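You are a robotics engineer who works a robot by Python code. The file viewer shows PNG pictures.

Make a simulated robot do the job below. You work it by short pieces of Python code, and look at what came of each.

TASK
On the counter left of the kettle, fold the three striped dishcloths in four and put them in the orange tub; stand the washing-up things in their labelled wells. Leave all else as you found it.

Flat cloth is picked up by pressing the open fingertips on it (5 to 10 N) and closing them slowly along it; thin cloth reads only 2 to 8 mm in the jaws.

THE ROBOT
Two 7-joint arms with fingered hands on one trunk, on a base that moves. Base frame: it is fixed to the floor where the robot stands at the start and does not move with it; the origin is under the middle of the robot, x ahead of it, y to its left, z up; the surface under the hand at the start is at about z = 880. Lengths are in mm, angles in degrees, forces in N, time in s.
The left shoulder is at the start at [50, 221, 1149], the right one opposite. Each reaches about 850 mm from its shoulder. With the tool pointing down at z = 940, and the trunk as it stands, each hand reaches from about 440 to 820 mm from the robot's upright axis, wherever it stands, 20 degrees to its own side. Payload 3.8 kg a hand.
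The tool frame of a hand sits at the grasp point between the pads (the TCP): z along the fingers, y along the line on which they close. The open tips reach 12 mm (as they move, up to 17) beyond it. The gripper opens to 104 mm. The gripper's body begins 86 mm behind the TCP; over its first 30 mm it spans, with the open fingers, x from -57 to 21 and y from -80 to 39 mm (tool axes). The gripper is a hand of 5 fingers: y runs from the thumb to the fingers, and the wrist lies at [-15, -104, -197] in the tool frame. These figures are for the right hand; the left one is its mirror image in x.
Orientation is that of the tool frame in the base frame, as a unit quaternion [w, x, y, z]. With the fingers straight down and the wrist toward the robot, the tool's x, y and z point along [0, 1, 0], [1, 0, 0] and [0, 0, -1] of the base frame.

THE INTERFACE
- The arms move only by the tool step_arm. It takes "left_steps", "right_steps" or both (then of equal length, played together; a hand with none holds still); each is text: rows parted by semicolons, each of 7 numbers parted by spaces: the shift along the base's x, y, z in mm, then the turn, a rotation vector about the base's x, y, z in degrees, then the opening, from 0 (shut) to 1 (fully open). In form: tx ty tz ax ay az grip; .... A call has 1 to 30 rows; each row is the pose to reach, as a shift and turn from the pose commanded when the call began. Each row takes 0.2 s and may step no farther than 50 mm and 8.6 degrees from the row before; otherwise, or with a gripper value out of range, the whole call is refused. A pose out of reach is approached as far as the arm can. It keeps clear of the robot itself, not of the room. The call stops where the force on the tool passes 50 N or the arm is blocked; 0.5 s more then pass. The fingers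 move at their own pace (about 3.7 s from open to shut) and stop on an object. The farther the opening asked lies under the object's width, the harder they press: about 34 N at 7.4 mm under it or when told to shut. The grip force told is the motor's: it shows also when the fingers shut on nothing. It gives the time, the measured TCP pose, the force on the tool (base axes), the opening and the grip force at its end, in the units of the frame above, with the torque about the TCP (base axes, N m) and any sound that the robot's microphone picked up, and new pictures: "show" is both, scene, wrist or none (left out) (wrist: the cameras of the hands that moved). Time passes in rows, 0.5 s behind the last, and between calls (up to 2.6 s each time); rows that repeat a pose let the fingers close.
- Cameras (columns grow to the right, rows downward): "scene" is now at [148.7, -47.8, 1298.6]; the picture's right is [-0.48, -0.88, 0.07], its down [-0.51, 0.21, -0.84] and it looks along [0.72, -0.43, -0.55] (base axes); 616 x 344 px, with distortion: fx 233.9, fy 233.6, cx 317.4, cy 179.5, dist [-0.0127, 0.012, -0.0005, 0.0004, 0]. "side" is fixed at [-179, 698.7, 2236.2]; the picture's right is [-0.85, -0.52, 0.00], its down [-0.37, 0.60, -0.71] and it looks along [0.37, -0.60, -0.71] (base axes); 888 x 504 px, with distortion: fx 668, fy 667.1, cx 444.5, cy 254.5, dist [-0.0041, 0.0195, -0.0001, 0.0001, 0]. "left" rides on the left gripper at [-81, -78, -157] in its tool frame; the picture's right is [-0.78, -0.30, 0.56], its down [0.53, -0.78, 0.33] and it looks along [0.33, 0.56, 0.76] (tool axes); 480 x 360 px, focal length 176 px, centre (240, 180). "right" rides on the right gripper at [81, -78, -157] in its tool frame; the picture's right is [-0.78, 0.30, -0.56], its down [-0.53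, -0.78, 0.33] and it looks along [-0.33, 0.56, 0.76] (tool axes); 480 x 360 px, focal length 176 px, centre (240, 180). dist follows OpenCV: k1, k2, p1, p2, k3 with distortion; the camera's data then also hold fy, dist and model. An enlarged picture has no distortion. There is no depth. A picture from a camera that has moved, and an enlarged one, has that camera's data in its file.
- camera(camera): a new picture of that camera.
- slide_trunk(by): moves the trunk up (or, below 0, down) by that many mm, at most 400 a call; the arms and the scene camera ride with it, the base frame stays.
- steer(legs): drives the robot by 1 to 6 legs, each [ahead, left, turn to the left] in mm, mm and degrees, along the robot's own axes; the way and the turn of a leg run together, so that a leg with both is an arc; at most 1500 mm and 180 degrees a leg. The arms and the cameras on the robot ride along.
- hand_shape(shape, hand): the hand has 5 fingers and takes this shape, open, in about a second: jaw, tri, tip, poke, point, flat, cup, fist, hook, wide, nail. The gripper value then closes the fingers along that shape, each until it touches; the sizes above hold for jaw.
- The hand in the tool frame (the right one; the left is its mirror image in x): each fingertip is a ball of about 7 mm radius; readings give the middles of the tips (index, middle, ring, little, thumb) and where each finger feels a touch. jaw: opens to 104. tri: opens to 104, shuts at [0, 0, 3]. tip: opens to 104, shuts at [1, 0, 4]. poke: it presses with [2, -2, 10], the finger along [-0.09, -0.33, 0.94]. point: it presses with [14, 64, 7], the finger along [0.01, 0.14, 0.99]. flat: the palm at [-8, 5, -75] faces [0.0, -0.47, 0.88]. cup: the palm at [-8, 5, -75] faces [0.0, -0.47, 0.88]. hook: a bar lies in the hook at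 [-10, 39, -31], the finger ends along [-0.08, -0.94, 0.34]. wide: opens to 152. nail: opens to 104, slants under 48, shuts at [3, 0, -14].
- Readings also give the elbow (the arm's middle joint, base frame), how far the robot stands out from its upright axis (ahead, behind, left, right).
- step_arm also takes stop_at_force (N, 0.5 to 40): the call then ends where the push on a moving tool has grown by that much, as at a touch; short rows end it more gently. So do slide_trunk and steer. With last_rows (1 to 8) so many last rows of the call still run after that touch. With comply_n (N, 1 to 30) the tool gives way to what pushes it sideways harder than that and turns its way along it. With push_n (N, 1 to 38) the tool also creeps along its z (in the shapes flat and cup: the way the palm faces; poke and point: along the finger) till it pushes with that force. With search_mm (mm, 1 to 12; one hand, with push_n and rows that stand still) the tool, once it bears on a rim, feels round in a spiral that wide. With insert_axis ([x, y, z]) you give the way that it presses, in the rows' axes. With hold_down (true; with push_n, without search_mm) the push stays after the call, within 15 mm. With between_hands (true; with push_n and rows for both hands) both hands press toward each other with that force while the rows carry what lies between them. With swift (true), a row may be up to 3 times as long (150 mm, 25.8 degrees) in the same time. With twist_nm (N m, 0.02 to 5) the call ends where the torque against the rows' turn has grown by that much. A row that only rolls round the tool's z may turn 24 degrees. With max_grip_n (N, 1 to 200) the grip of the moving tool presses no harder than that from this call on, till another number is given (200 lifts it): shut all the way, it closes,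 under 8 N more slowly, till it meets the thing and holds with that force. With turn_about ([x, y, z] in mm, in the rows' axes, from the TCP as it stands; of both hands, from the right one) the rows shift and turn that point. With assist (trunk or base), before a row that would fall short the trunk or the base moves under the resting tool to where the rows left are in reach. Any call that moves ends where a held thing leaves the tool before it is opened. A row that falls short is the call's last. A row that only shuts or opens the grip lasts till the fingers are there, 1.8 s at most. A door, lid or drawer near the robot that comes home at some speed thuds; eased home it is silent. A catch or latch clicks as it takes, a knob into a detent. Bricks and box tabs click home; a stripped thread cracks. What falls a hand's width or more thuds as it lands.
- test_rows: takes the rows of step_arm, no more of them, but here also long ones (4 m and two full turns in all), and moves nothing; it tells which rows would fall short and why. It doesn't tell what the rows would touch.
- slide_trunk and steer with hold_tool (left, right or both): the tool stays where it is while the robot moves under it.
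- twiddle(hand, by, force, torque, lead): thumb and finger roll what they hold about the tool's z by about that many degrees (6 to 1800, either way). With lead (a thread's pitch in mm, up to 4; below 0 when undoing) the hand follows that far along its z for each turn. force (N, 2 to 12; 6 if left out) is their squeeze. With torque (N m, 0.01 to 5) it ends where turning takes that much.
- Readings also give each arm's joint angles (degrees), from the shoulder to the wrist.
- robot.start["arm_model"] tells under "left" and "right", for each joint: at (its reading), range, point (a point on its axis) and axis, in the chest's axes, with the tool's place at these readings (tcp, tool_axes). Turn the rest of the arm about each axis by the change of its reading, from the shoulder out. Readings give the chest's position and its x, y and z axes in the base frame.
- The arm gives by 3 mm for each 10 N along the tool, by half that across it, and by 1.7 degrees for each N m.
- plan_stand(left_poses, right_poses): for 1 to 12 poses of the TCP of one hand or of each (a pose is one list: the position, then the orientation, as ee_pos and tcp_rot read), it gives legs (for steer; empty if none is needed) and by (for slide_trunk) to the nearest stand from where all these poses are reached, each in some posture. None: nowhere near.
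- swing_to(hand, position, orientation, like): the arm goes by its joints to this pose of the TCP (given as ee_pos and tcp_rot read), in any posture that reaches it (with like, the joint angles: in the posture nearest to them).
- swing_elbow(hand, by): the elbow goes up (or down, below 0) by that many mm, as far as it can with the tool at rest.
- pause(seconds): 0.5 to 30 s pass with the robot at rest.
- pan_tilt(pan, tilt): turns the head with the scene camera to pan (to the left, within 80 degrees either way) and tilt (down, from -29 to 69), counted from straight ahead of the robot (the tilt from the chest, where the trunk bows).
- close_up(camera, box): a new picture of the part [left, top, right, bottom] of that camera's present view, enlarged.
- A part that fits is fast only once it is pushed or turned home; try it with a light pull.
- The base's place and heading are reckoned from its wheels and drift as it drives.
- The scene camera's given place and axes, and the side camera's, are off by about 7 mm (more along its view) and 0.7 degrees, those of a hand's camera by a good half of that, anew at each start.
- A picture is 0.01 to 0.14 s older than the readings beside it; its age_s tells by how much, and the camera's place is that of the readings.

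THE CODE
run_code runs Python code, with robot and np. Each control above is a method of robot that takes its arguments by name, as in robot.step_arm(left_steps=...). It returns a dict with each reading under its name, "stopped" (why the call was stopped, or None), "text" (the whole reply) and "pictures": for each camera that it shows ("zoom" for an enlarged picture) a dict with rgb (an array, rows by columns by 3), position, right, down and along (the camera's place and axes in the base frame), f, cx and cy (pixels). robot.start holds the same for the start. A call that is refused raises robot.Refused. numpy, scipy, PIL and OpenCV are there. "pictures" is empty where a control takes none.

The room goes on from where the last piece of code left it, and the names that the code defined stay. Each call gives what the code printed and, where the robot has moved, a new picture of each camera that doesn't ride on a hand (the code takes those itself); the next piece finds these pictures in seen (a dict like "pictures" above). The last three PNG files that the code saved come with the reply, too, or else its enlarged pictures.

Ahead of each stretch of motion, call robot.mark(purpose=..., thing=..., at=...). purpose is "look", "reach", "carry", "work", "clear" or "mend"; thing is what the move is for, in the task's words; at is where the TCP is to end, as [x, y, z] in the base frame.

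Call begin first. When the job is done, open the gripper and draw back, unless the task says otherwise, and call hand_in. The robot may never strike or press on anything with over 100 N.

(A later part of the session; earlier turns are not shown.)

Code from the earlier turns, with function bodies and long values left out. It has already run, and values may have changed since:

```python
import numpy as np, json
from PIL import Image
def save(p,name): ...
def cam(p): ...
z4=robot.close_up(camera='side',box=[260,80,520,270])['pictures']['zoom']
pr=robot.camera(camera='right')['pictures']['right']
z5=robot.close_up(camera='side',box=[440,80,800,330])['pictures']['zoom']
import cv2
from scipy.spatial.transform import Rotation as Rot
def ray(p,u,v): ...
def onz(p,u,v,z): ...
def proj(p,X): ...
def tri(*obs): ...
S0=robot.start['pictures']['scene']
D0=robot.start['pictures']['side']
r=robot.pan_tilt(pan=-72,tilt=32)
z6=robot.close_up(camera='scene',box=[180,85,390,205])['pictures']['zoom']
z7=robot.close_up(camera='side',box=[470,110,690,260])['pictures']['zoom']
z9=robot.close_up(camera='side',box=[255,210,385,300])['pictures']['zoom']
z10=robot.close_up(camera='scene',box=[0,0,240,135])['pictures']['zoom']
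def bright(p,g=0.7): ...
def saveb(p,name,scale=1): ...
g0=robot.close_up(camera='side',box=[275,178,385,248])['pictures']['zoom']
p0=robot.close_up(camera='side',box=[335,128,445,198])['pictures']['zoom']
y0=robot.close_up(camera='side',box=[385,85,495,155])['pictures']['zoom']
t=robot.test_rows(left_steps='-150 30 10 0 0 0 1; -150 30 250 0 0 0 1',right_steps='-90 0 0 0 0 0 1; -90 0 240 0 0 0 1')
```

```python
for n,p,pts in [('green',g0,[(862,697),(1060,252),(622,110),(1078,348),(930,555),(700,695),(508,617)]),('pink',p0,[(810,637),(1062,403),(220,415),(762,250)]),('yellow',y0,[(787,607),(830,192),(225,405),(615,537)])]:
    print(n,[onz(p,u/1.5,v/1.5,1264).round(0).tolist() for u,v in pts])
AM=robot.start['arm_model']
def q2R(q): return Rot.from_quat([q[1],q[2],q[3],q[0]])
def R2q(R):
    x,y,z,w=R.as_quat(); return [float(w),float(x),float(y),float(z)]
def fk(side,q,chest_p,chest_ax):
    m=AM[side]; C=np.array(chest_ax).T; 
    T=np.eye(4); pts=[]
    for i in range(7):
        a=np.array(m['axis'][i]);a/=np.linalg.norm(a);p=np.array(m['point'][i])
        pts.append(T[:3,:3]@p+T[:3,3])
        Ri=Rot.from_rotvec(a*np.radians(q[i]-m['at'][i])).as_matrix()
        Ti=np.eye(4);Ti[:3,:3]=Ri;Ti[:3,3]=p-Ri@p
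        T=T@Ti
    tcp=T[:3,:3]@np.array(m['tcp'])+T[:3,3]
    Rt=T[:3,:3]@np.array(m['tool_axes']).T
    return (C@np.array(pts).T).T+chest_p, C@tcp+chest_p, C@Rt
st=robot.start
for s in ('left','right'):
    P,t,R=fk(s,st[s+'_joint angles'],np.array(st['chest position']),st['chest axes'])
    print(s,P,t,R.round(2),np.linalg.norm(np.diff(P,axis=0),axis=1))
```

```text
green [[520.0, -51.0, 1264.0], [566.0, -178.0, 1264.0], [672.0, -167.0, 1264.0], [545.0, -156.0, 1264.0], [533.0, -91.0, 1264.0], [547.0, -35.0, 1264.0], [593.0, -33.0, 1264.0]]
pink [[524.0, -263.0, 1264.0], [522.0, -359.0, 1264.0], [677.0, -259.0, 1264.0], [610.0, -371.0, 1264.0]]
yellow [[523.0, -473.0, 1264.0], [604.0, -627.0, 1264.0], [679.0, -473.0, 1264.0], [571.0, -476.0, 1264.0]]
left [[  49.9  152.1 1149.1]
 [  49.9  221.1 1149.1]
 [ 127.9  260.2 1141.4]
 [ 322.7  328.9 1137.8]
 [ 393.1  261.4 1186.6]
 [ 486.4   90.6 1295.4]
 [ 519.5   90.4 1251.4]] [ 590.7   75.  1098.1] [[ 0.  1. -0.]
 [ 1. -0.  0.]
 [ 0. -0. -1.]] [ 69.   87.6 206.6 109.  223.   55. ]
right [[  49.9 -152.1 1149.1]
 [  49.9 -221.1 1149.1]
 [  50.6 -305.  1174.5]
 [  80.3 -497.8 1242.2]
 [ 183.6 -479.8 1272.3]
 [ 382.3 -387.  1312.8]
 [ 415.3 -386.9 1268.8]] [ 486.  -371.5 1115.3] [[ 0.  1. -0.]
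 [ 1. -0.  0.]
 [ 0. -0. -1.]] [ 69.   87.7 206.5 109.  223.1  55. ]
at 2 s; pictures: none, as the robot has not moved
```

```python
z11=robot.close_up(camera='side',box=[440,340,720,504])['pictures']['zoom']; saveb(z11,'z11.png',1.5)
saveb(pr,'pr.png',2.5)
for z in (100,200,300,400):
    print(z,[onz(D0,u,v,z).round(0).tolist() for u,v in [(631,440),(612,387),(590,490),(640,500),(618,478)]])
    print('   R',[onz(pr,(u-960)/2,v/2,z).round(0).tolist() for u,v in [(1085,635),(1055,590),(1000,568),(1020,715),(1050,630)]])
```

```text
100 [[-110.0, -671.0, 100.0], [30.0, -845.0, 100.0], [-59.0, -422.0, 100.0], [-213.0, -477.0, 100.0], [-123.0, -512.0, 100.0]]
   R [[144.0, -264.0, 100.0], [200.0, -165.0, 100.0], [210.0, -60.0, 100.0], [16.0, -251.0, 100.0], [139.0, -204.0, 100.0]]
200 [[-113.0, -607.0, 200.0], [20.0, -772.0, 200.0], [-65.0, -370.0, 200.0], [-212.0, -422.0, 200.0], [-126.0, -455.0, 200.0]]
   R [[167.0, -266.0, 200.0], [218.0, -175.0, 200.0], [227.0, -79.0, 200.0], [50.0, -255.0, 200.0], [162.0, -211.0, 200.0]]
300 [[-117.0, -543.0, 300.0], [10.0, -700.0, 300.0], [-71.0, -318.0, 300.0], [-210.0, -367.0, 300.0], [-129.0, -398.0, 300.0]]
   R [[189.0, -268.0, 300.0], [236.0, -186.0, 300.0], [244.0, -99.0, 300.0], [83.0, -258.0, 300.0], [185.0, -218.0, 300.0]]
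400 [[-120.0, -479.0, 400.0], [0.0, -628.0, 400.0], [-76.0, -265.0, 400.0], [-209.0, -312.0, 400.0], [-131.0, -342.0, 400.0]]
   R [[212.0, -271.0, 400.0], [254.0, -197.0, 400.0], [261.0, -118.0, 400.0], [117.0, -261.0, 400.0], [208.0, -226.0, 400.0]]
at 2 s; pictures: z11.png, pr.png
```

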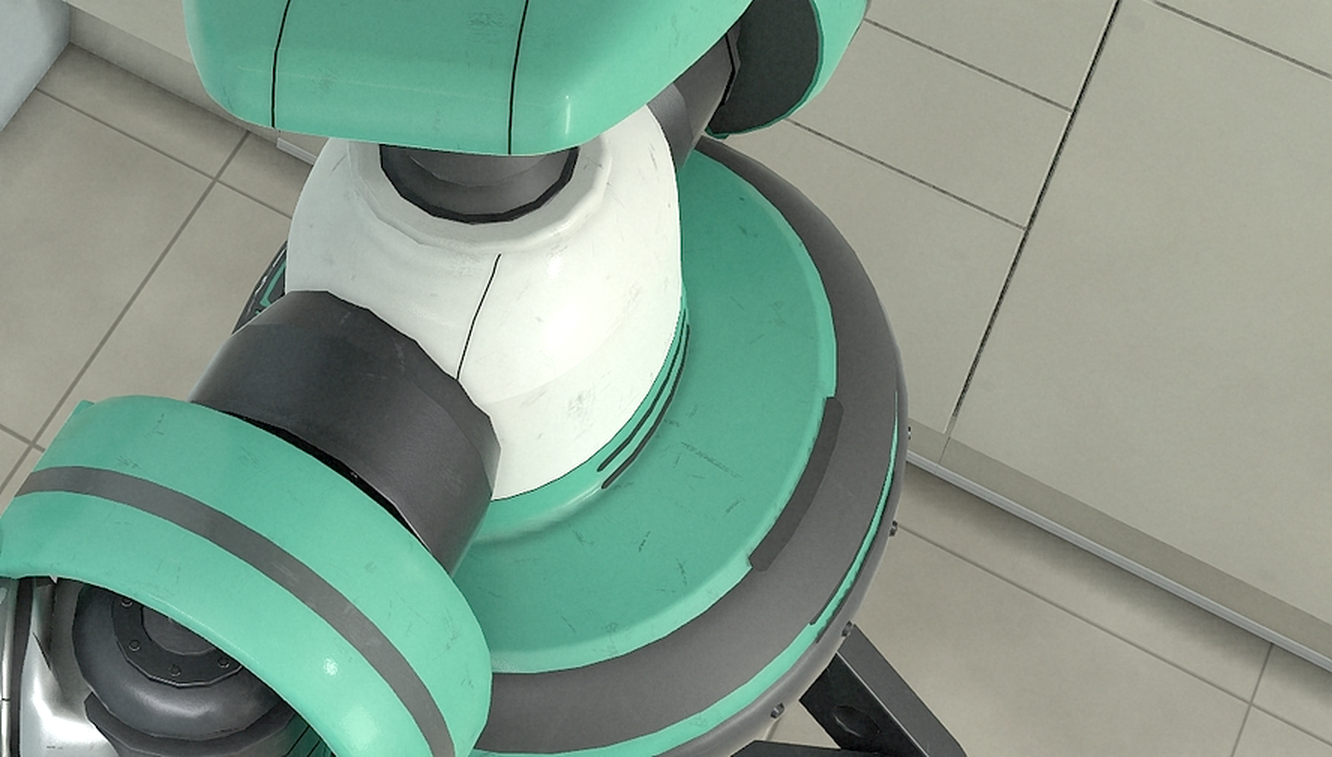

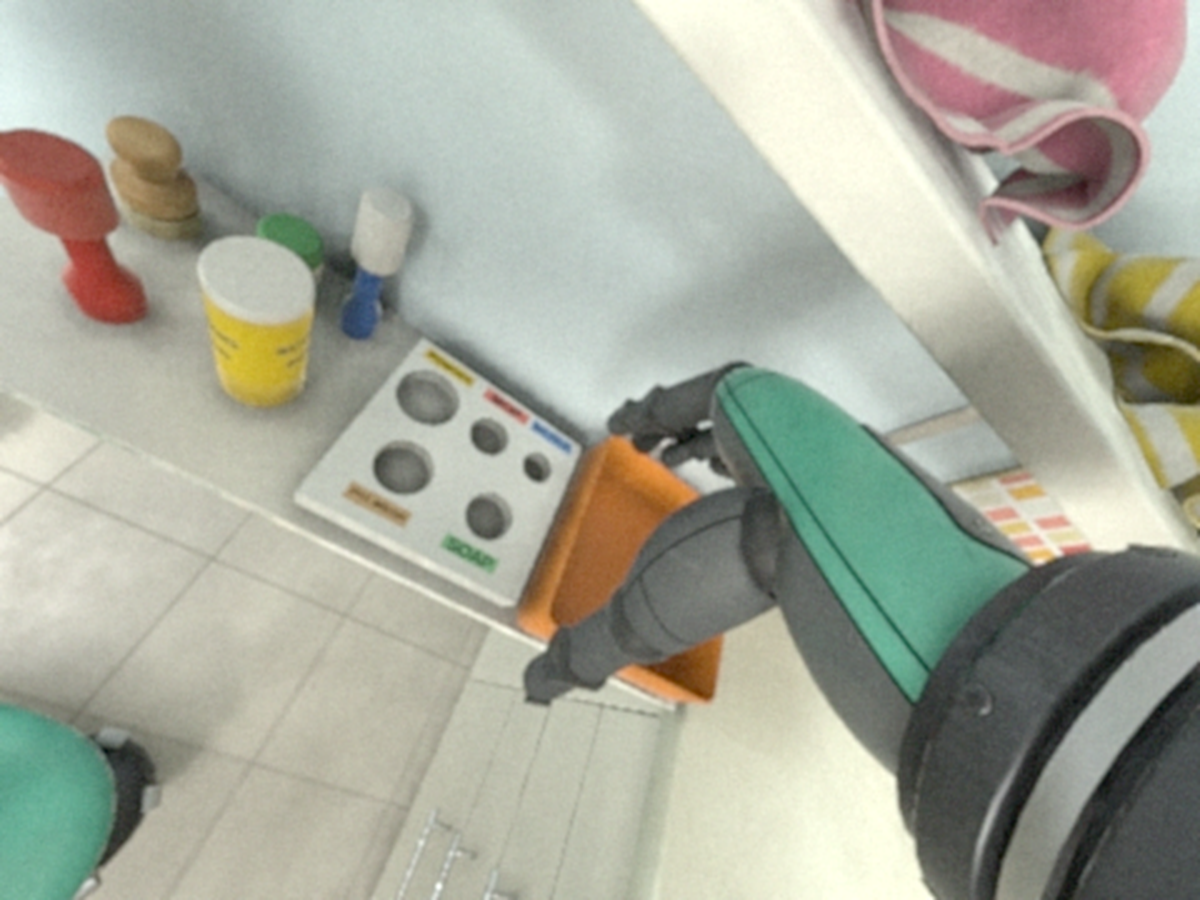

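```python
from scipy.interpolate import PchipInterpolator
R0=Rot.from_matrix(np.array([[0,1,0],[1,0,0],[0,0,-1.]]).T)
def ori(yaw=0,pitch=0,roll=0):
    return Rot.from_euler('z',yaw,degrees=True)*Rot.from_euler('y',-pitch,degrees=True)*Rot.from_euler('x',roll,degrees=True)*R0
ST=dict(r); GR={'left':1.0,'right':1.0}
def upd(r):
    global ST
    for k,v in r.items():
        if k not in('pictures',): ST[k]=v
    return r
def pose(s): return np.array(ST[s+'_ee_pos'],float), q2R(ST[s+'_tcp_rot'])
def ypr(R):
    a=(R*R0.inv()).as_euler('ZYX',degrees=True); return np.array([a[0],-a[1],a[2]]).round(1)
def rep(r=None):
    if r is not None:
        upd(r)
        if r.get('stopped'): print('STOPPED:',r['stopped'])
        known=('time','left_','right_','trunk travel','robot x','stands out','chest ','head pan')
        for ln in r['text'].split('\n'):
            if not ln.startswith(known) or 'touch' in ln or 'mean' in ln: print('  |',ln)
    for s in('left','right'):
        p,R=pose(s)
        print(s[0].upper(),p,'ypr',ypr(R),'F',ST[s+'_contact_force'],'w',ST[s+'_gripper_width'],'gf',ST[s+'_gripper_force'],'elb',ST[s+'_elbow'],'q',np.round(ST[s+'_joint angles']).astype(int).tolist())
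    print('t',ST['time'],'base',ST['robot x, y, heading'],'trunk',ST['trunk travel left (down, up)'],'chest',ST['chest position'])
def mkrows(W,v=40,w=7.5,ease=True,hold=0,segs=None):
    # W: {side:[(pos,Rot,grip),...]} absolute waypoints; None keeps the previous value
    K={}
    for s,wps in W.items():
        p0,Rr=pose(s); a=[np.r_[0,0,0,0,0,0,GR[s]]]
        for p,R,g in wps:
            n=a[-1].copy()
            if p is not None: n[:3]=np.array(p,float)-p0
            if R is not None: n[3:6]=(R*Rr.inv()).as_rotvec(degrees=True)
            if g is not None: n[6]=g
            a.append(n)
        K[s]=np.array(a)
    d=np.max([np.maximum(np.linalg.norm(np.diff(k[:,:3],axis=0),axis=1)/v,np.linalg.norm(np.diff(k[:,3:6],axis=0),axis=1)/w) for k in K.values()],axis=0)
    d=np.maximum(d,0.3)
    if segs is not None: d=np.maximum(d,segs)
    T=np.r_[0,np.cumsum(d)]
    n=max(1,int(np.ceil(T[-1]))+(1 if ease and T[-1]>2 else 0))
    while True:
        if ease and n>3:
            sp=np.ones(n); sp[0]=sp[-1]=0.45
            if n>8: sp[1]=sp[-2]=0.8
        else: sp=np.ones(n)
        t=np.cumsum(sp)/sp.sum()*T[-1]
        out={}; ok=True
        for s,k in K.items():
            rows=PchipInterpolator(T,k,axis=0)(t) if len(k)>2 else k[0]+np.outer(t/T[-1],k[1]-k[0])
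            rows[:,6]=np.clip(rows[:,6],0,1)
            full=np.vstack([k[0],rows])
            Rs=Rot.from_rotvec(full[:,3:6],degrees=True)
            if np.linalg.norm(np.diff(full[:,:3],axis=0),axis=1).max()>49.5 or np.degrees((Rs[1:]*Rs[:-1].inv()).magnitude()).max()>8.5: ok=False
            out[s]=np.vstack([rows]+[rows[-1:]]*hold)
        if ok: return out
        n+=1
def txt(rows): return '; '.join(' '.join('%.2f'%x for x in r[:6])+' %.3f'%r[6] for r in rows)
def Wd(L,R):
    W={}
    if L is not None: W['left']=L
    if R is not None: W['right']=R
    return W
def test(L=None,R=None,**kw):
    rows=mkrows(Wd(L,R),**kw)
    n=len(next(iter(rows.values())))
    if n>30: rows={s:x[np.linspace(0,n-1,30).round().astype(int)] for s,x in rows.items()}
    t=robot.test_rows(**{s+'_steps':txt(x) for s,x in rows.items()})
    print(n,'rows:',' / '.join(l for l in t['text'].split('\n') if 'fingertips at' not in l))
    return 'every row is in reach' in t['text']
def go(L=None,R=None,v=40,w=7.5,ease=True,hold=0,segs=None,quiet=False,**kw):
    rows=mkrows(Wd(L,R),v,w,ease,hold,segs)
    n=len(next(iter(rows.values())))
    assert n<=30,n
    r=robot.step_arm(**{s+'_steps':txt(x) for s,x in rows.items()},**kw)
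    for s,x in rows.items(): GR[s]=float(x[-1,6])
    if quiet and not r.get('stopped'): upd(r)
    else: rep(r)
    return r
L=[([575,80,1125],ori(-10),0.39)]
Rr=[([440,-350,1115],ori(5),0.39),([430,-300,1150],ori(15),0.39)]
L=[([583,78,1115],ori(0),0.39),([560,85,1150],ori(-8),0.39)]
if test(L,Rr):
    robot.mark(purpose='reach',thing='green striped dishcloth',at=[540,-60,1330])
    r=go(L,Rr,v=30)
```

```text
4 rows: every row is in reach
  | left joints allow a turn about the tool's z of: [110.0, -110.0]
  | right joints allow a turn about the tool's z of: [130.0, -140.0]
L [ 560.1   85.  1150.3] ypr [-7.9 -0.   0. ] F [0.0, 0.0, -0.1] w 35.2 gf 0.1 elb [316.7, 341.0, 1154.9] q [95, 29, -53, 94, 59, -102, 44]
R [ 430.7 -300.4 1150. ] ypr [15.1  0.   0.2] F [-0.3, 0.5, 0.1] w 37.8 gf 0.0 elb [65.8, -500.1, 1239.0] q [15, 105, 22, 119, 106, -72, 20]
t 3.1 base [-0.1, -2.2, -0.1] trunk [-227.0, 229.0] chest [10.7, -0.5, 1154.4]
at 3 s; pictures: scene, side
```

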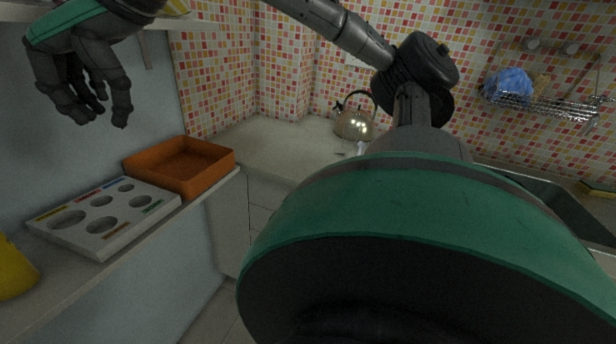

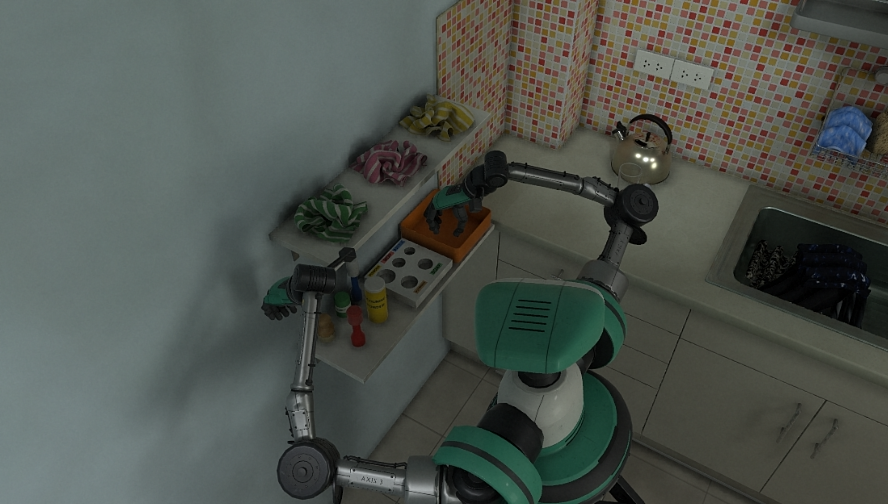

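```python
r=robot.slide_trunk(by=215); rep(r)
r=robot.pan_tilt(pan=-18,tilt=40); upd(r); S2=r['pictures']['scene']; print(cam(S2))
def boxat(p,X,half):
    u,v=proj(p,X)[0]; H,Wd_=p['rgb'].shape[:2]
    d=np.dot(np.array(X)-p['position'],p['along']); hw=half*p['f']/d; hh=hw*H/Wd_
    hw=min(hw,Wd_/2); hh=min(hh,H/2)
    u=np.clip(u,hw,Wd_-hw); v=np.clip(v,hh,H-hh)
    return [int(round(u-hw)),int(round(v-hh)),int(round(u+hw)),int(round(v+hh))]
def snap(c): return robot.camera(camera=c)['pictures'][c]
def zoom(c,X,half):
    p=snap(c); return robot.close_up(camera=c,box=boxat(p,X,half))['pictures']['zoom']
g1=zoom('scene',[580,-100,1280],160); saveb(g1,'g1.png',2)
pl1=snap('left'); saveb(pl1,'pl.png',2)
pr1=snap('right'); saveb(pr1,'pr.png',2)
```

```text
L [ 560.6   85.1 1364.1] ypr [-8.   0.1 -0.1] F [0.1, 0.2, -0.2] w 39.4 gf 0.0 elb [292.8, 294.9, 1340.9] q [79, 18, -40, 85, 44, -104, 32]
R [ 430.5 -300.1 1363.8] ypr [15.  -0.2 -0.1] F [0.0, 0.2, -0.1] w 39.4 gf 0.1 elb [44.2, -484.1, 1498.0] q [-3, 114, 24, 113, 109, -63, 18]
t 6.3 base [-0.1, -2.2, -0.1] trunk [-442.0, 14.0] chest [-29.3, -0.2, 1372.2]
{'position': array([  87.4,  -28.3, 1510.7]), 'right': array([-0.3, -1. ,  0. ]), 'down': array([-0.6,  0.2, -0.8]), 'along': array([ 0.7, -0.2, -0.6]), 'f': 233.9, 'cx': 317.4, 'cy': 179.5, 'fy': 233.6, 'dist': array([-0.,  0., -0.,  0.,  0.]), 'model': 'radial', 'age_s': 0.019}
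at 8 s; pictures: scene, side, g1.png, pl.png, pr.png
```

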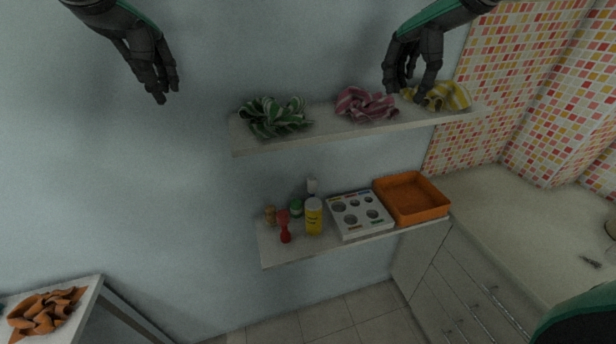

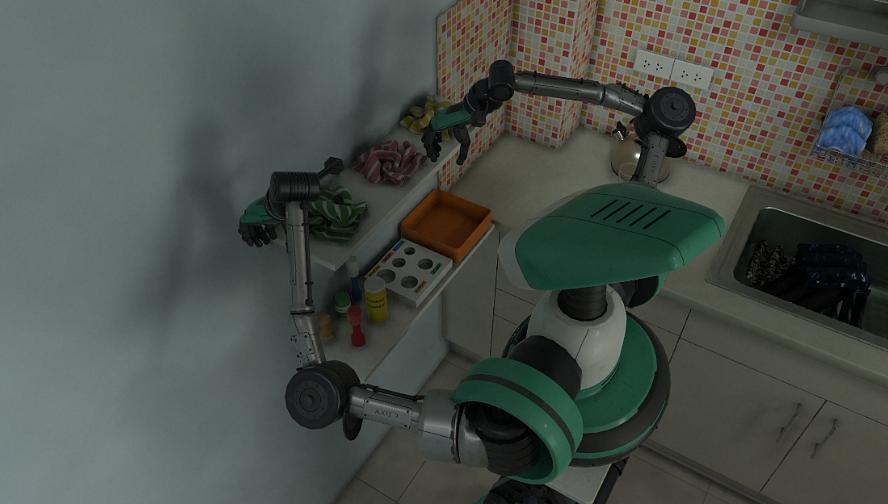

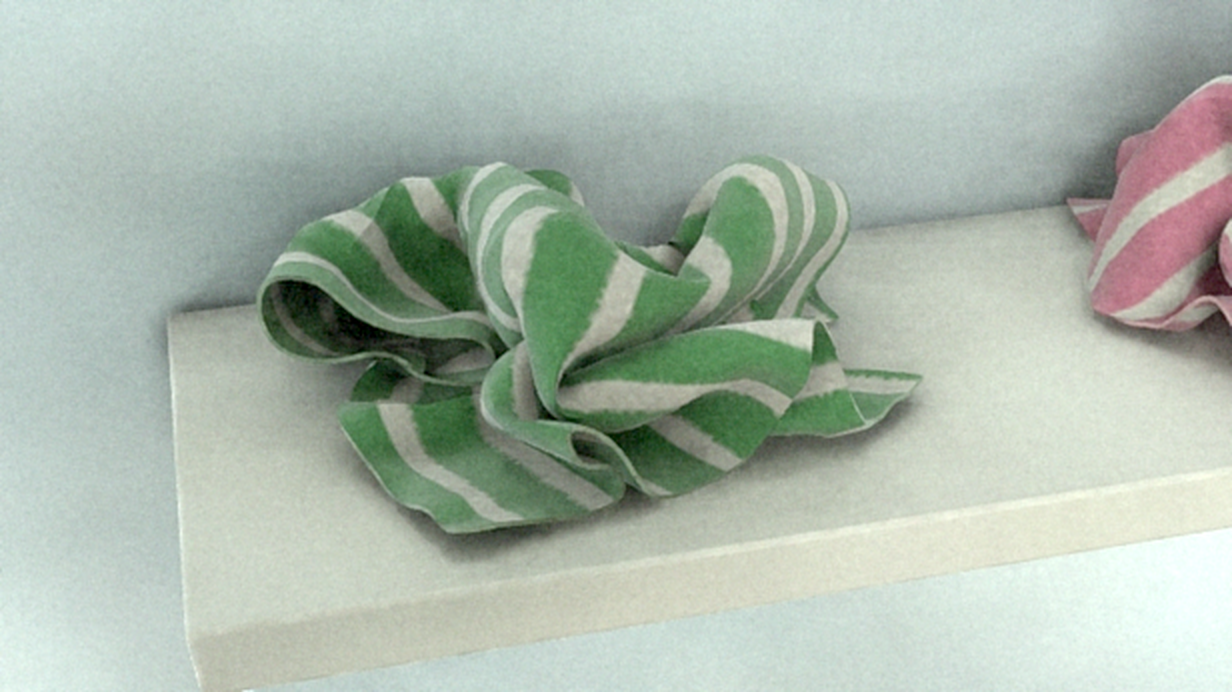

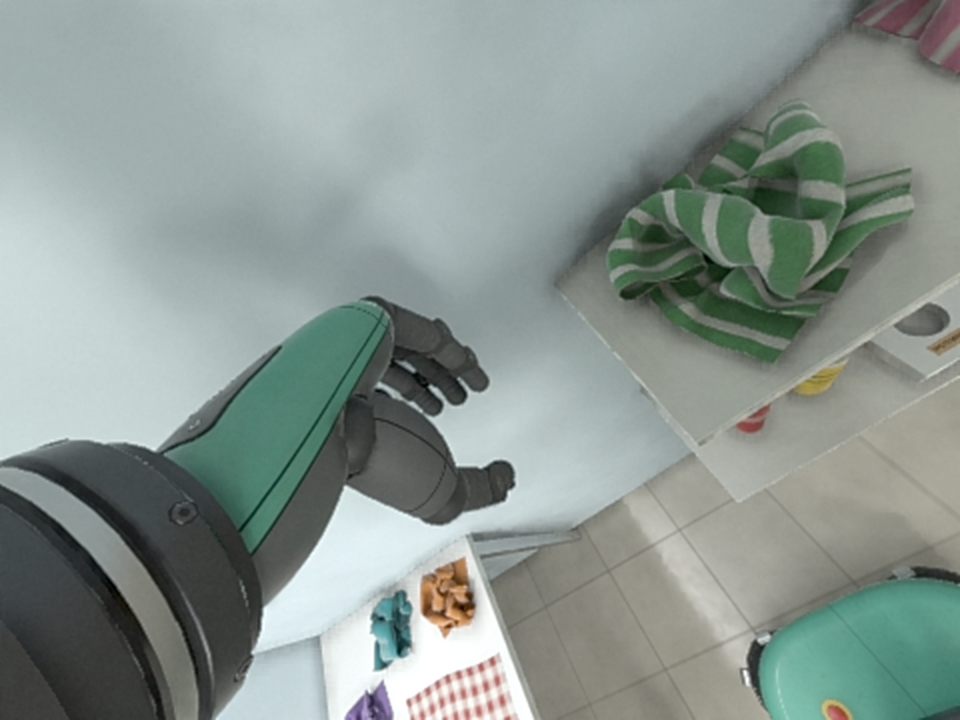

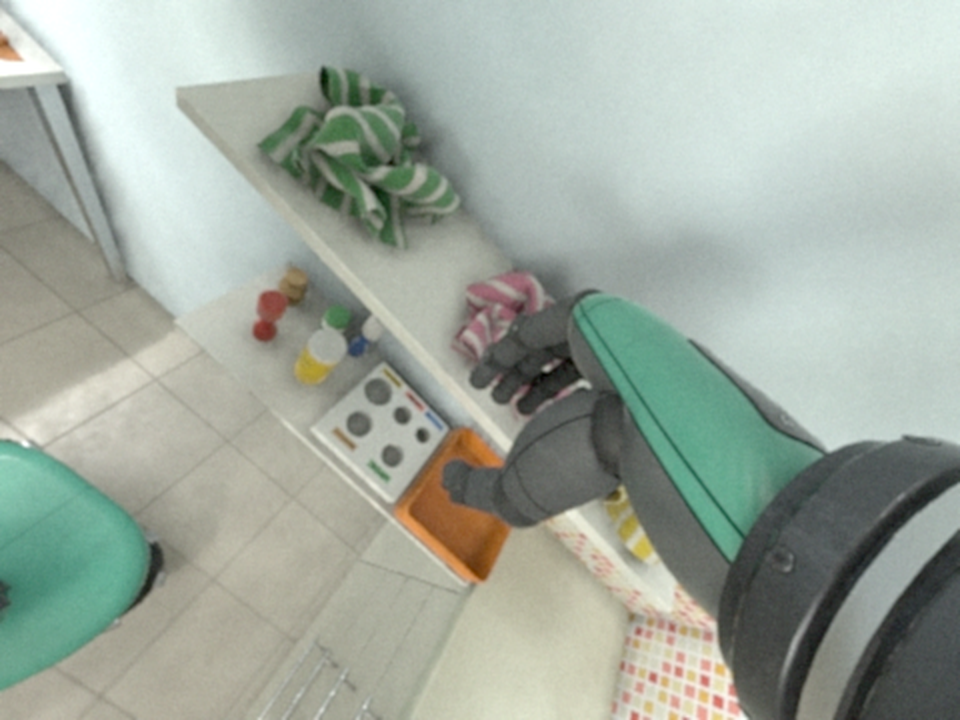

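```python
def T(p,u,v,s=1): return (p,u/s,v/s)
print('A',tri(T(g1,447,533,2),T(g0,862,697,1.5),T(pl1,776,363,2),T(pr1,258,146,2)))
print('A',tri(T(pl1,776,363,2),T(pr1,258,146,2)))
print('B',tri(T(g1,922,376,2),T(g0,1060,252,1.5),T(pl1,911,168,2),T(pr1,405,249,2)))
print('B',tri(T(pl1,911,168,2),T(pr1,405,249,2)))
print('shelfFL',tri(T(g1,190,638,2),T(pl1,698,444,2),T(pr1,178,89,2)))
print('shelfBL',tri(T(g1,167,315,2),T(pl1,556,285,2)))
def draw(p,X,name=None,s=2,col=(255,0,0),im=None,r=3):
    if im is None: im=cv2.resize(bright(p),None,fx=s,fy=s,interpolation=cv2.INTER_CUBIC)
    for u,v in proj(p,X): cv2.circle(im,(int(round((u)*s)),int(round((v)*s))),r,col,-1)
    if name: Image.fromarray(im).save(name)
    return im
def tips(s):
    p,R=pose(s); return R.apply(np.array(ST[s+'_fingertips']))+p
print(tips('left'),tips('right'))
a=zoom('left',tips('left').mean(0),60); b=zoom('right',tips('right').mean(0),60)
Image.fromarray(np.hstack([draw(a,tips('left'),s=1.5),draw(b,tips('right'),s=1.5)])).save('a.png')
c=zoom('scene',tips('left').mean(0),80); d=zoom('scene',tips('right').mean(0),80)
Image.fromarray(np.hstack([draw(c,tips('left'),s=1.2),draw(d,tips('right'),s=1.2)])).save('b.png')
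e=zoom('side',tips('left').mean(0),90); f=zoom('side',tips('right').mean(0),90)
Image.fromarray(np.hstack([draw(e,tips('left'),s=1),draw(f,tips('right'),s=1)])).save('c.png')
CAL0=dict(a=a,b=b,c=c,d=d,e=e,f=f,tl=tips('left'),tr=tips('right'))
```

```text
A (array([ 523.5,  -52.4, 1266.6]), [5.3, 4.6, 6.1, 3.2])
A (array([ 522.9,  -56.5, 1273.5]), [0.5, 0.5])
B (array([ 568.1, -180.1, 1266.5]), [1.2, 3.8, 4.2, 1.3])
B (array([ 567.5, -180.8, 1270.8]), [1.3, 1.3])
shelfFL (array([ 512.8,    9.7, 1258.4]), [5.1, 5.1, 2.5])
shelfBL (array([ 682.5,    7.5, 1261.8]), [5.7, 5.7])
[[ 585.6   75.4 1360.6]
 [ 589.3   92.5 1362.1]
 [ 591.7  107.9 1364.5]
 [ 596.1  121.8 1376.4]
 [ 532.    88.5 1361.7]] [[ 455.3 -287.7 1361. ]
 [ 458.5 -304.  1360.9]
 [ 464.1 -318.9 1365.7]
 [ 470.  -333.7 1377.5]
 [ 402.8 -307.9 1362.4]]
at 8 s; pictures: a.png, b.png, c.png
```

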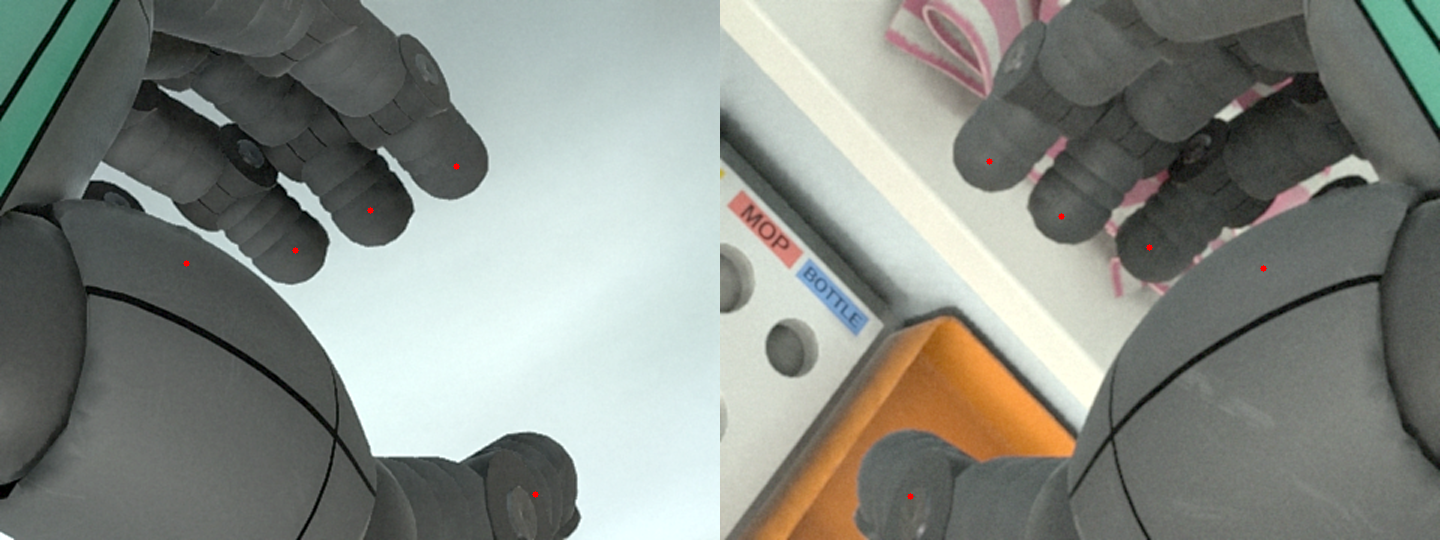

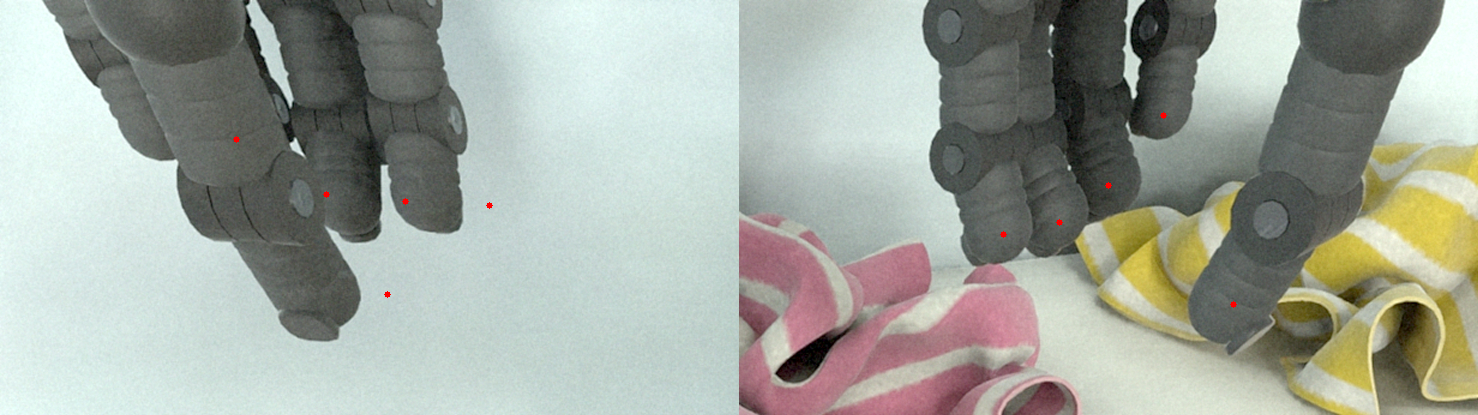

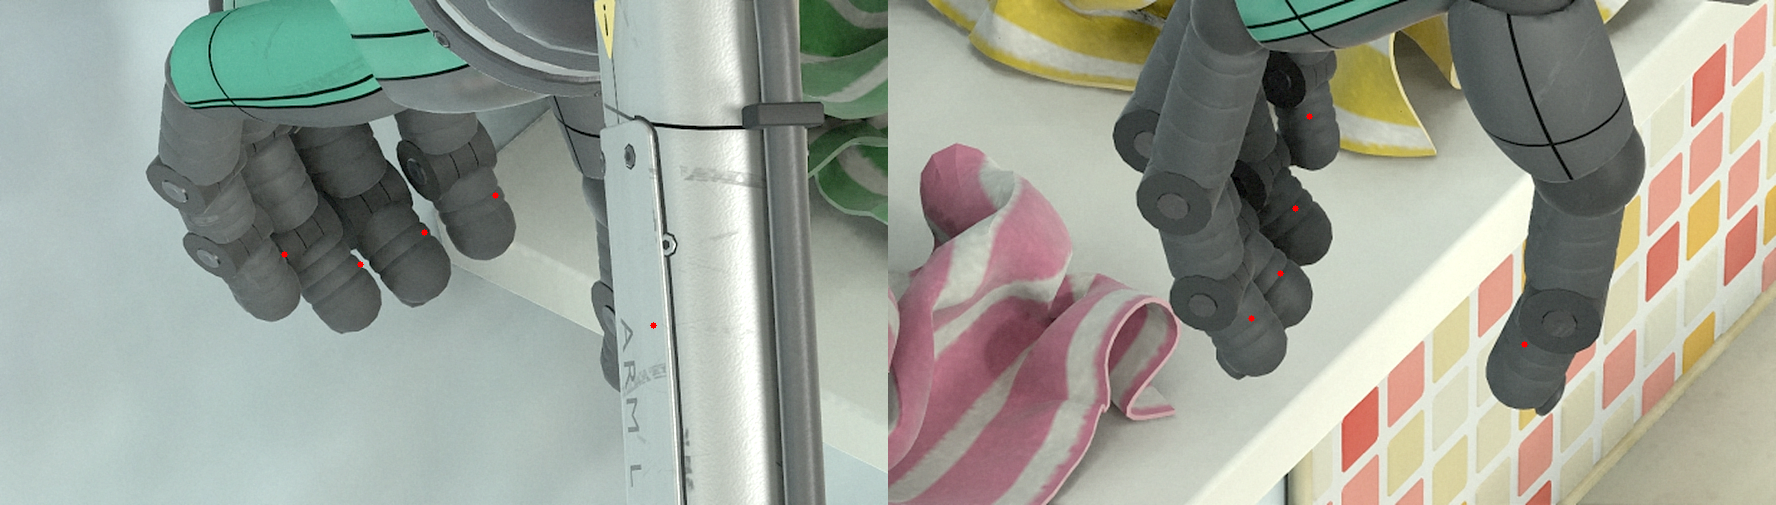

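```python
def ortho(p,z,cx,cy,half,res=0.3,grid=20,up=0,marks=(),lines=()):
    # top view; 'up' is the base heading that points up in the picture
    n=int(2*half/res); a=np.radians(up); e_up=np.array([np.cos(a),np.sin(a)]); e_r=np.array([np.sin(a),-np.cos(a)])
    jj,ii=np.meshgrid(np.arange(n),np.arange(n))
    XY=np.array([cx,cy])+((jj-n/2)*res)[...,None]*e_r+((n/2-ii)*res)[...,None]*e_up
    X=np.c_[XY.reshape(-1,2),np.full(n*n,z)]
    uv=proj(p,X).reshape(n,n,2).astype(np.float32)-0.5
    im=cv2.remap(bright(p),uv[...,0],uv[...,1],cv2.INTER_CUBIC)
    def px(x,y):
        d=np.array([x-cx,y-cy]); return (int(round(n/2+d@e_r/res)),int(round(n/2-d@e_up/res)))
    ov=im.copy()
    for x in range(int((cx-half*1.5)//grid*grid),int(cx+half*1.5),grid):
        cv2.line(ov,px(x,cy-2*half),px(x,cy+2*half),(0,0,255),1)
    for y in range(int((cy-half*1.5)//grid*grid),int(cy+half*1.5),grid):
        cv2.line(ov,px(cx-2*half,y),px(cx+2*half,y),(0,0,255),1)
    im=cv2.addWeighted(ov,0.25,im,0.75,0)
    for x in range(int((cx-half)//grid*grid),int(cx+half)+1,grid):
        q=px(x,cy); q=(2,q[1]) if abs(np.cos(a))>0.7 else (q[0]-12,12)
        cv2.putText(im,str(x),q,0,0.38,(200,0,0),1,cv2.LINE_AA)
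    for y in range(int((cy-half)//grid*grid),int(cy+half)+1,grid):
        q=px(cx,y); q=(q[0]-14,12) if abs(np.cos(a))>0.7 else (2,q[1])
        cv2.putText(im,str(y),q,0,0.38,(200,0,0),1,cv2.LINE_AA)
    for m in marks: cv2.circle(im,px(m[0],m[1]),int((m[2] if len(m)>2 and m[2]<100 else 7)/res),(255,0,0),1,cv2.LINE_AA)
    for l in lines: cv2.polylines(im,[np.array([px(q[0],q[1]) for q in l])],False,(255,0,0),1,cv2.LINE_AA)
    return im
def tipsat(s,p,R,w=40):
    h=w/2+7.5; t=np.array([[6,h,3],[-11,h,4],[-27,h+1,0],[-42,h+3,-12],[0,-h,3]],float)
    if s=='left': t[:,0]*=-1
    return R.apply(t)+np.array(p)
def show(*ims,name='a.png'):
    h=max(i.shape[0] for i in ims)
    Image.fromarray(np.hstack([np.pad(i,((0,h-i.shape[0]),(0,4),(0,0))) for i in ims])).save(name)
gl=zoom('left',[560,-100,1270],170); gr_=zoom('right',[560,-120,1270],150)
mk=list(tipsat('left',[550,-62,1270],ori(-15)))
show(ortho(gl,1266,580,-110,120,marks=mk),ortho(gr_,1266,580,-110,120,marks=mk))
saveb(gl,'b.png',2.5); saveb(gr_,'c.png',2.5)
```

```text
at 8 s; pictures: a.png, b.png, c.png
```

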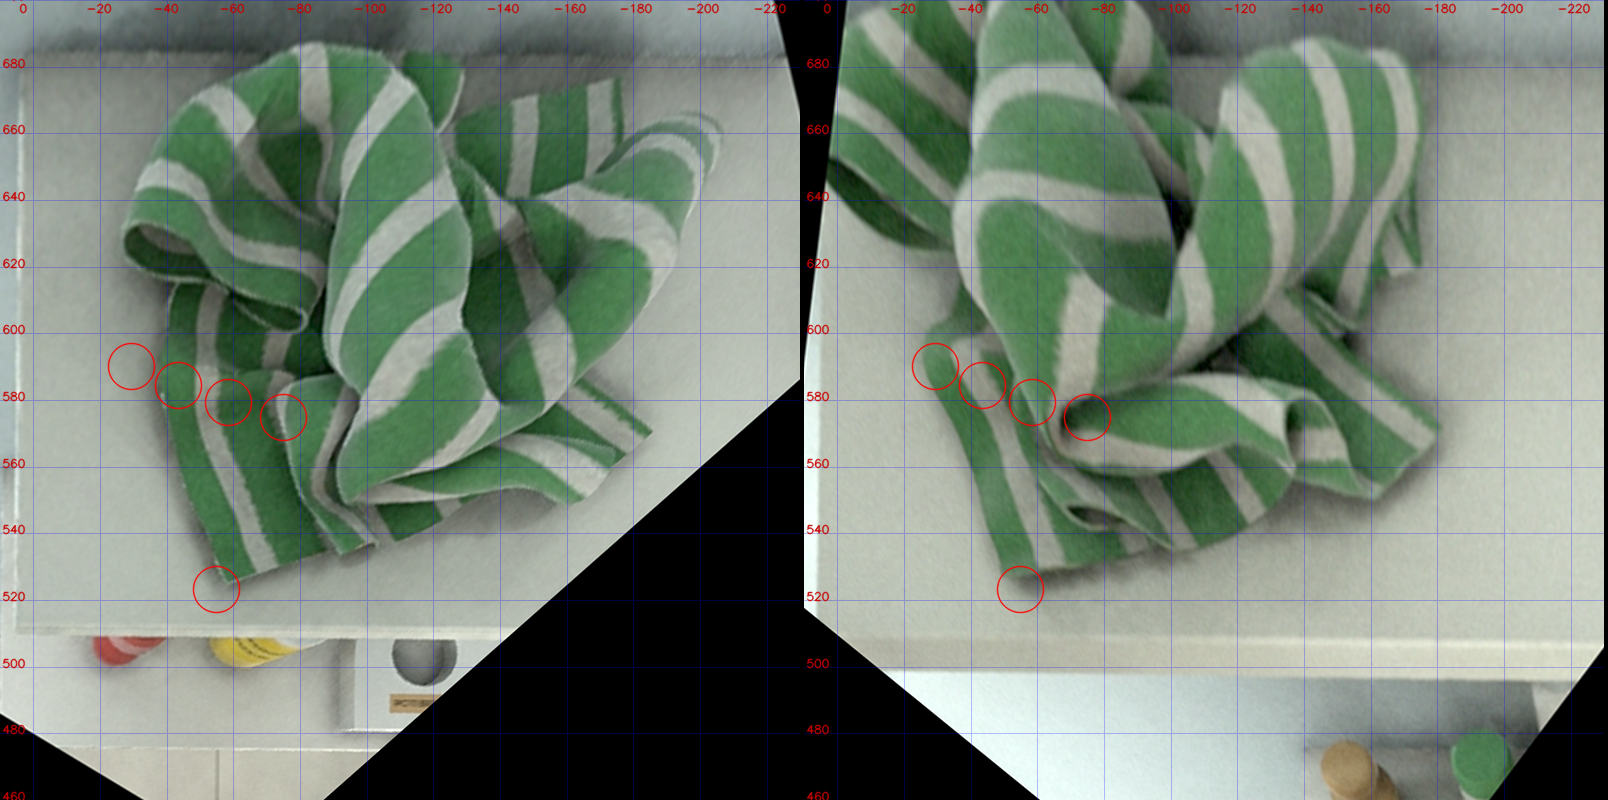

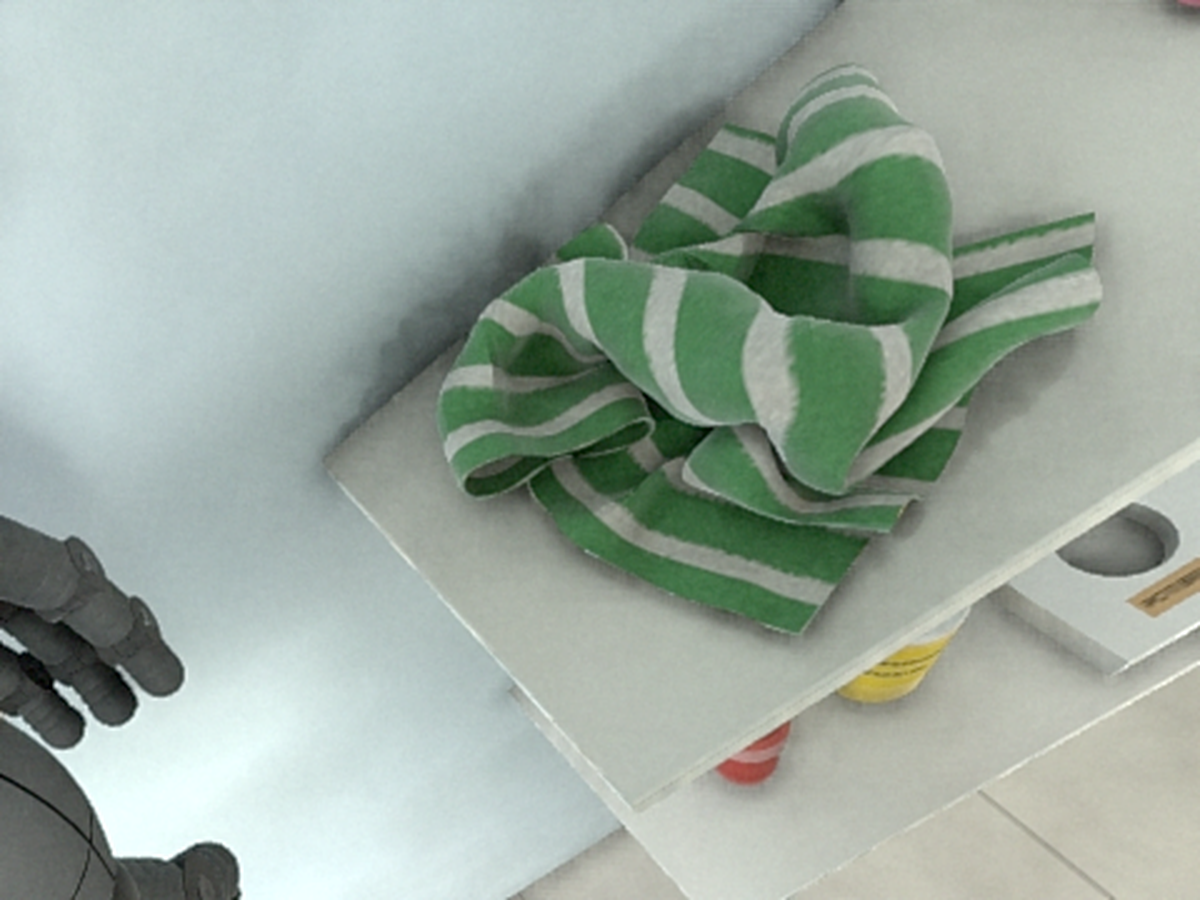

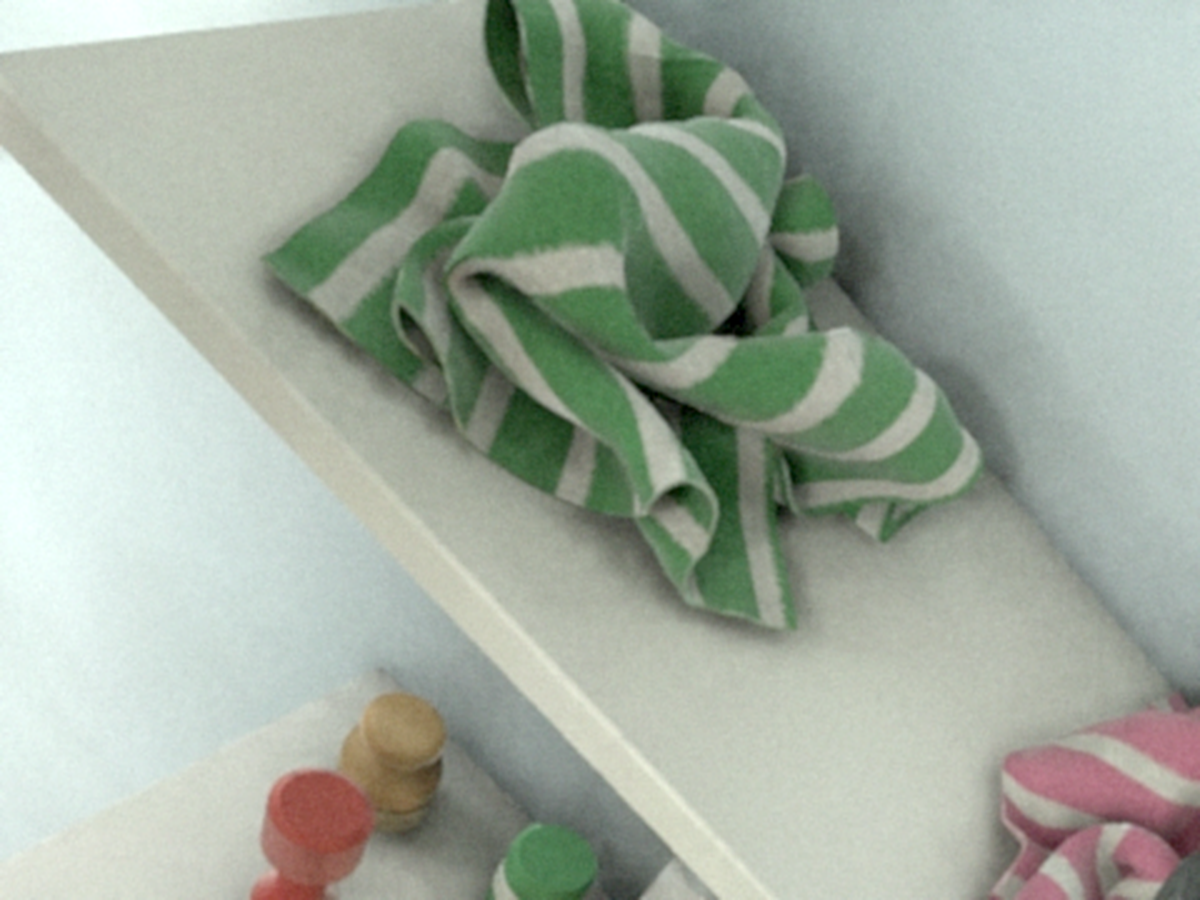

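```python
L=[([556,0,1350],ori(0),0.36),([554,-58,1320],ori(5),0.34),([554,-58,1292],ori(5),0.34)]
Rr=[([480,-280,1370],ori(35),0.36),([520,-262,1372],ori(52),0.34),([535,-255,1372],ori(60),0.34)]
if test(L,Rr):
    robot.mark(purpose='reach',thing='green striped dishcloth',at=[554,-58,1277])
    r=go(L,Rr,v=30)
    a=zoom('left',[554,-58,1275],70); b=zoom('right',[560,-110,1275],110)
    t=tips('left'); t2=t.copy(); t2[:,2]=1268
    show(draw(a,t2,s=1.8),draw(b,t2,s=1.8))
```

```text
8 rows: every row is in reach
  | left joints allow a turn about the tool's z of: [110.0, -60.0]
  | right joints allow a turn about the tool's z of: [130.0, -30.0]
L [ 554.7  -57.3 1291.7] ypr [5.2 0.1 0.1] F [0.1, 0.1, 0.1] w 35.5 gf 0.2 elb [304.1, 218.9, 1370.9] q [87, 5, -66, 75, 45, -98, 63]
R [ 534.9 -254.2 1371.1] ypr [60.1  0.2  0.2] F [-0.3, 0.1, -0.1] w 35.5 gf 0.0 elb [177.2, -418.0, 1515.9] q [-45, 133, 51, 71, 145, -70, -47]
t 10.6 base [-0.1, -2.2, -0.1] trunk [-442.0, 14.0] chest [-29.4, -0.0, 1375.3]
at 11 s; pictures: scene, side, a.png
```

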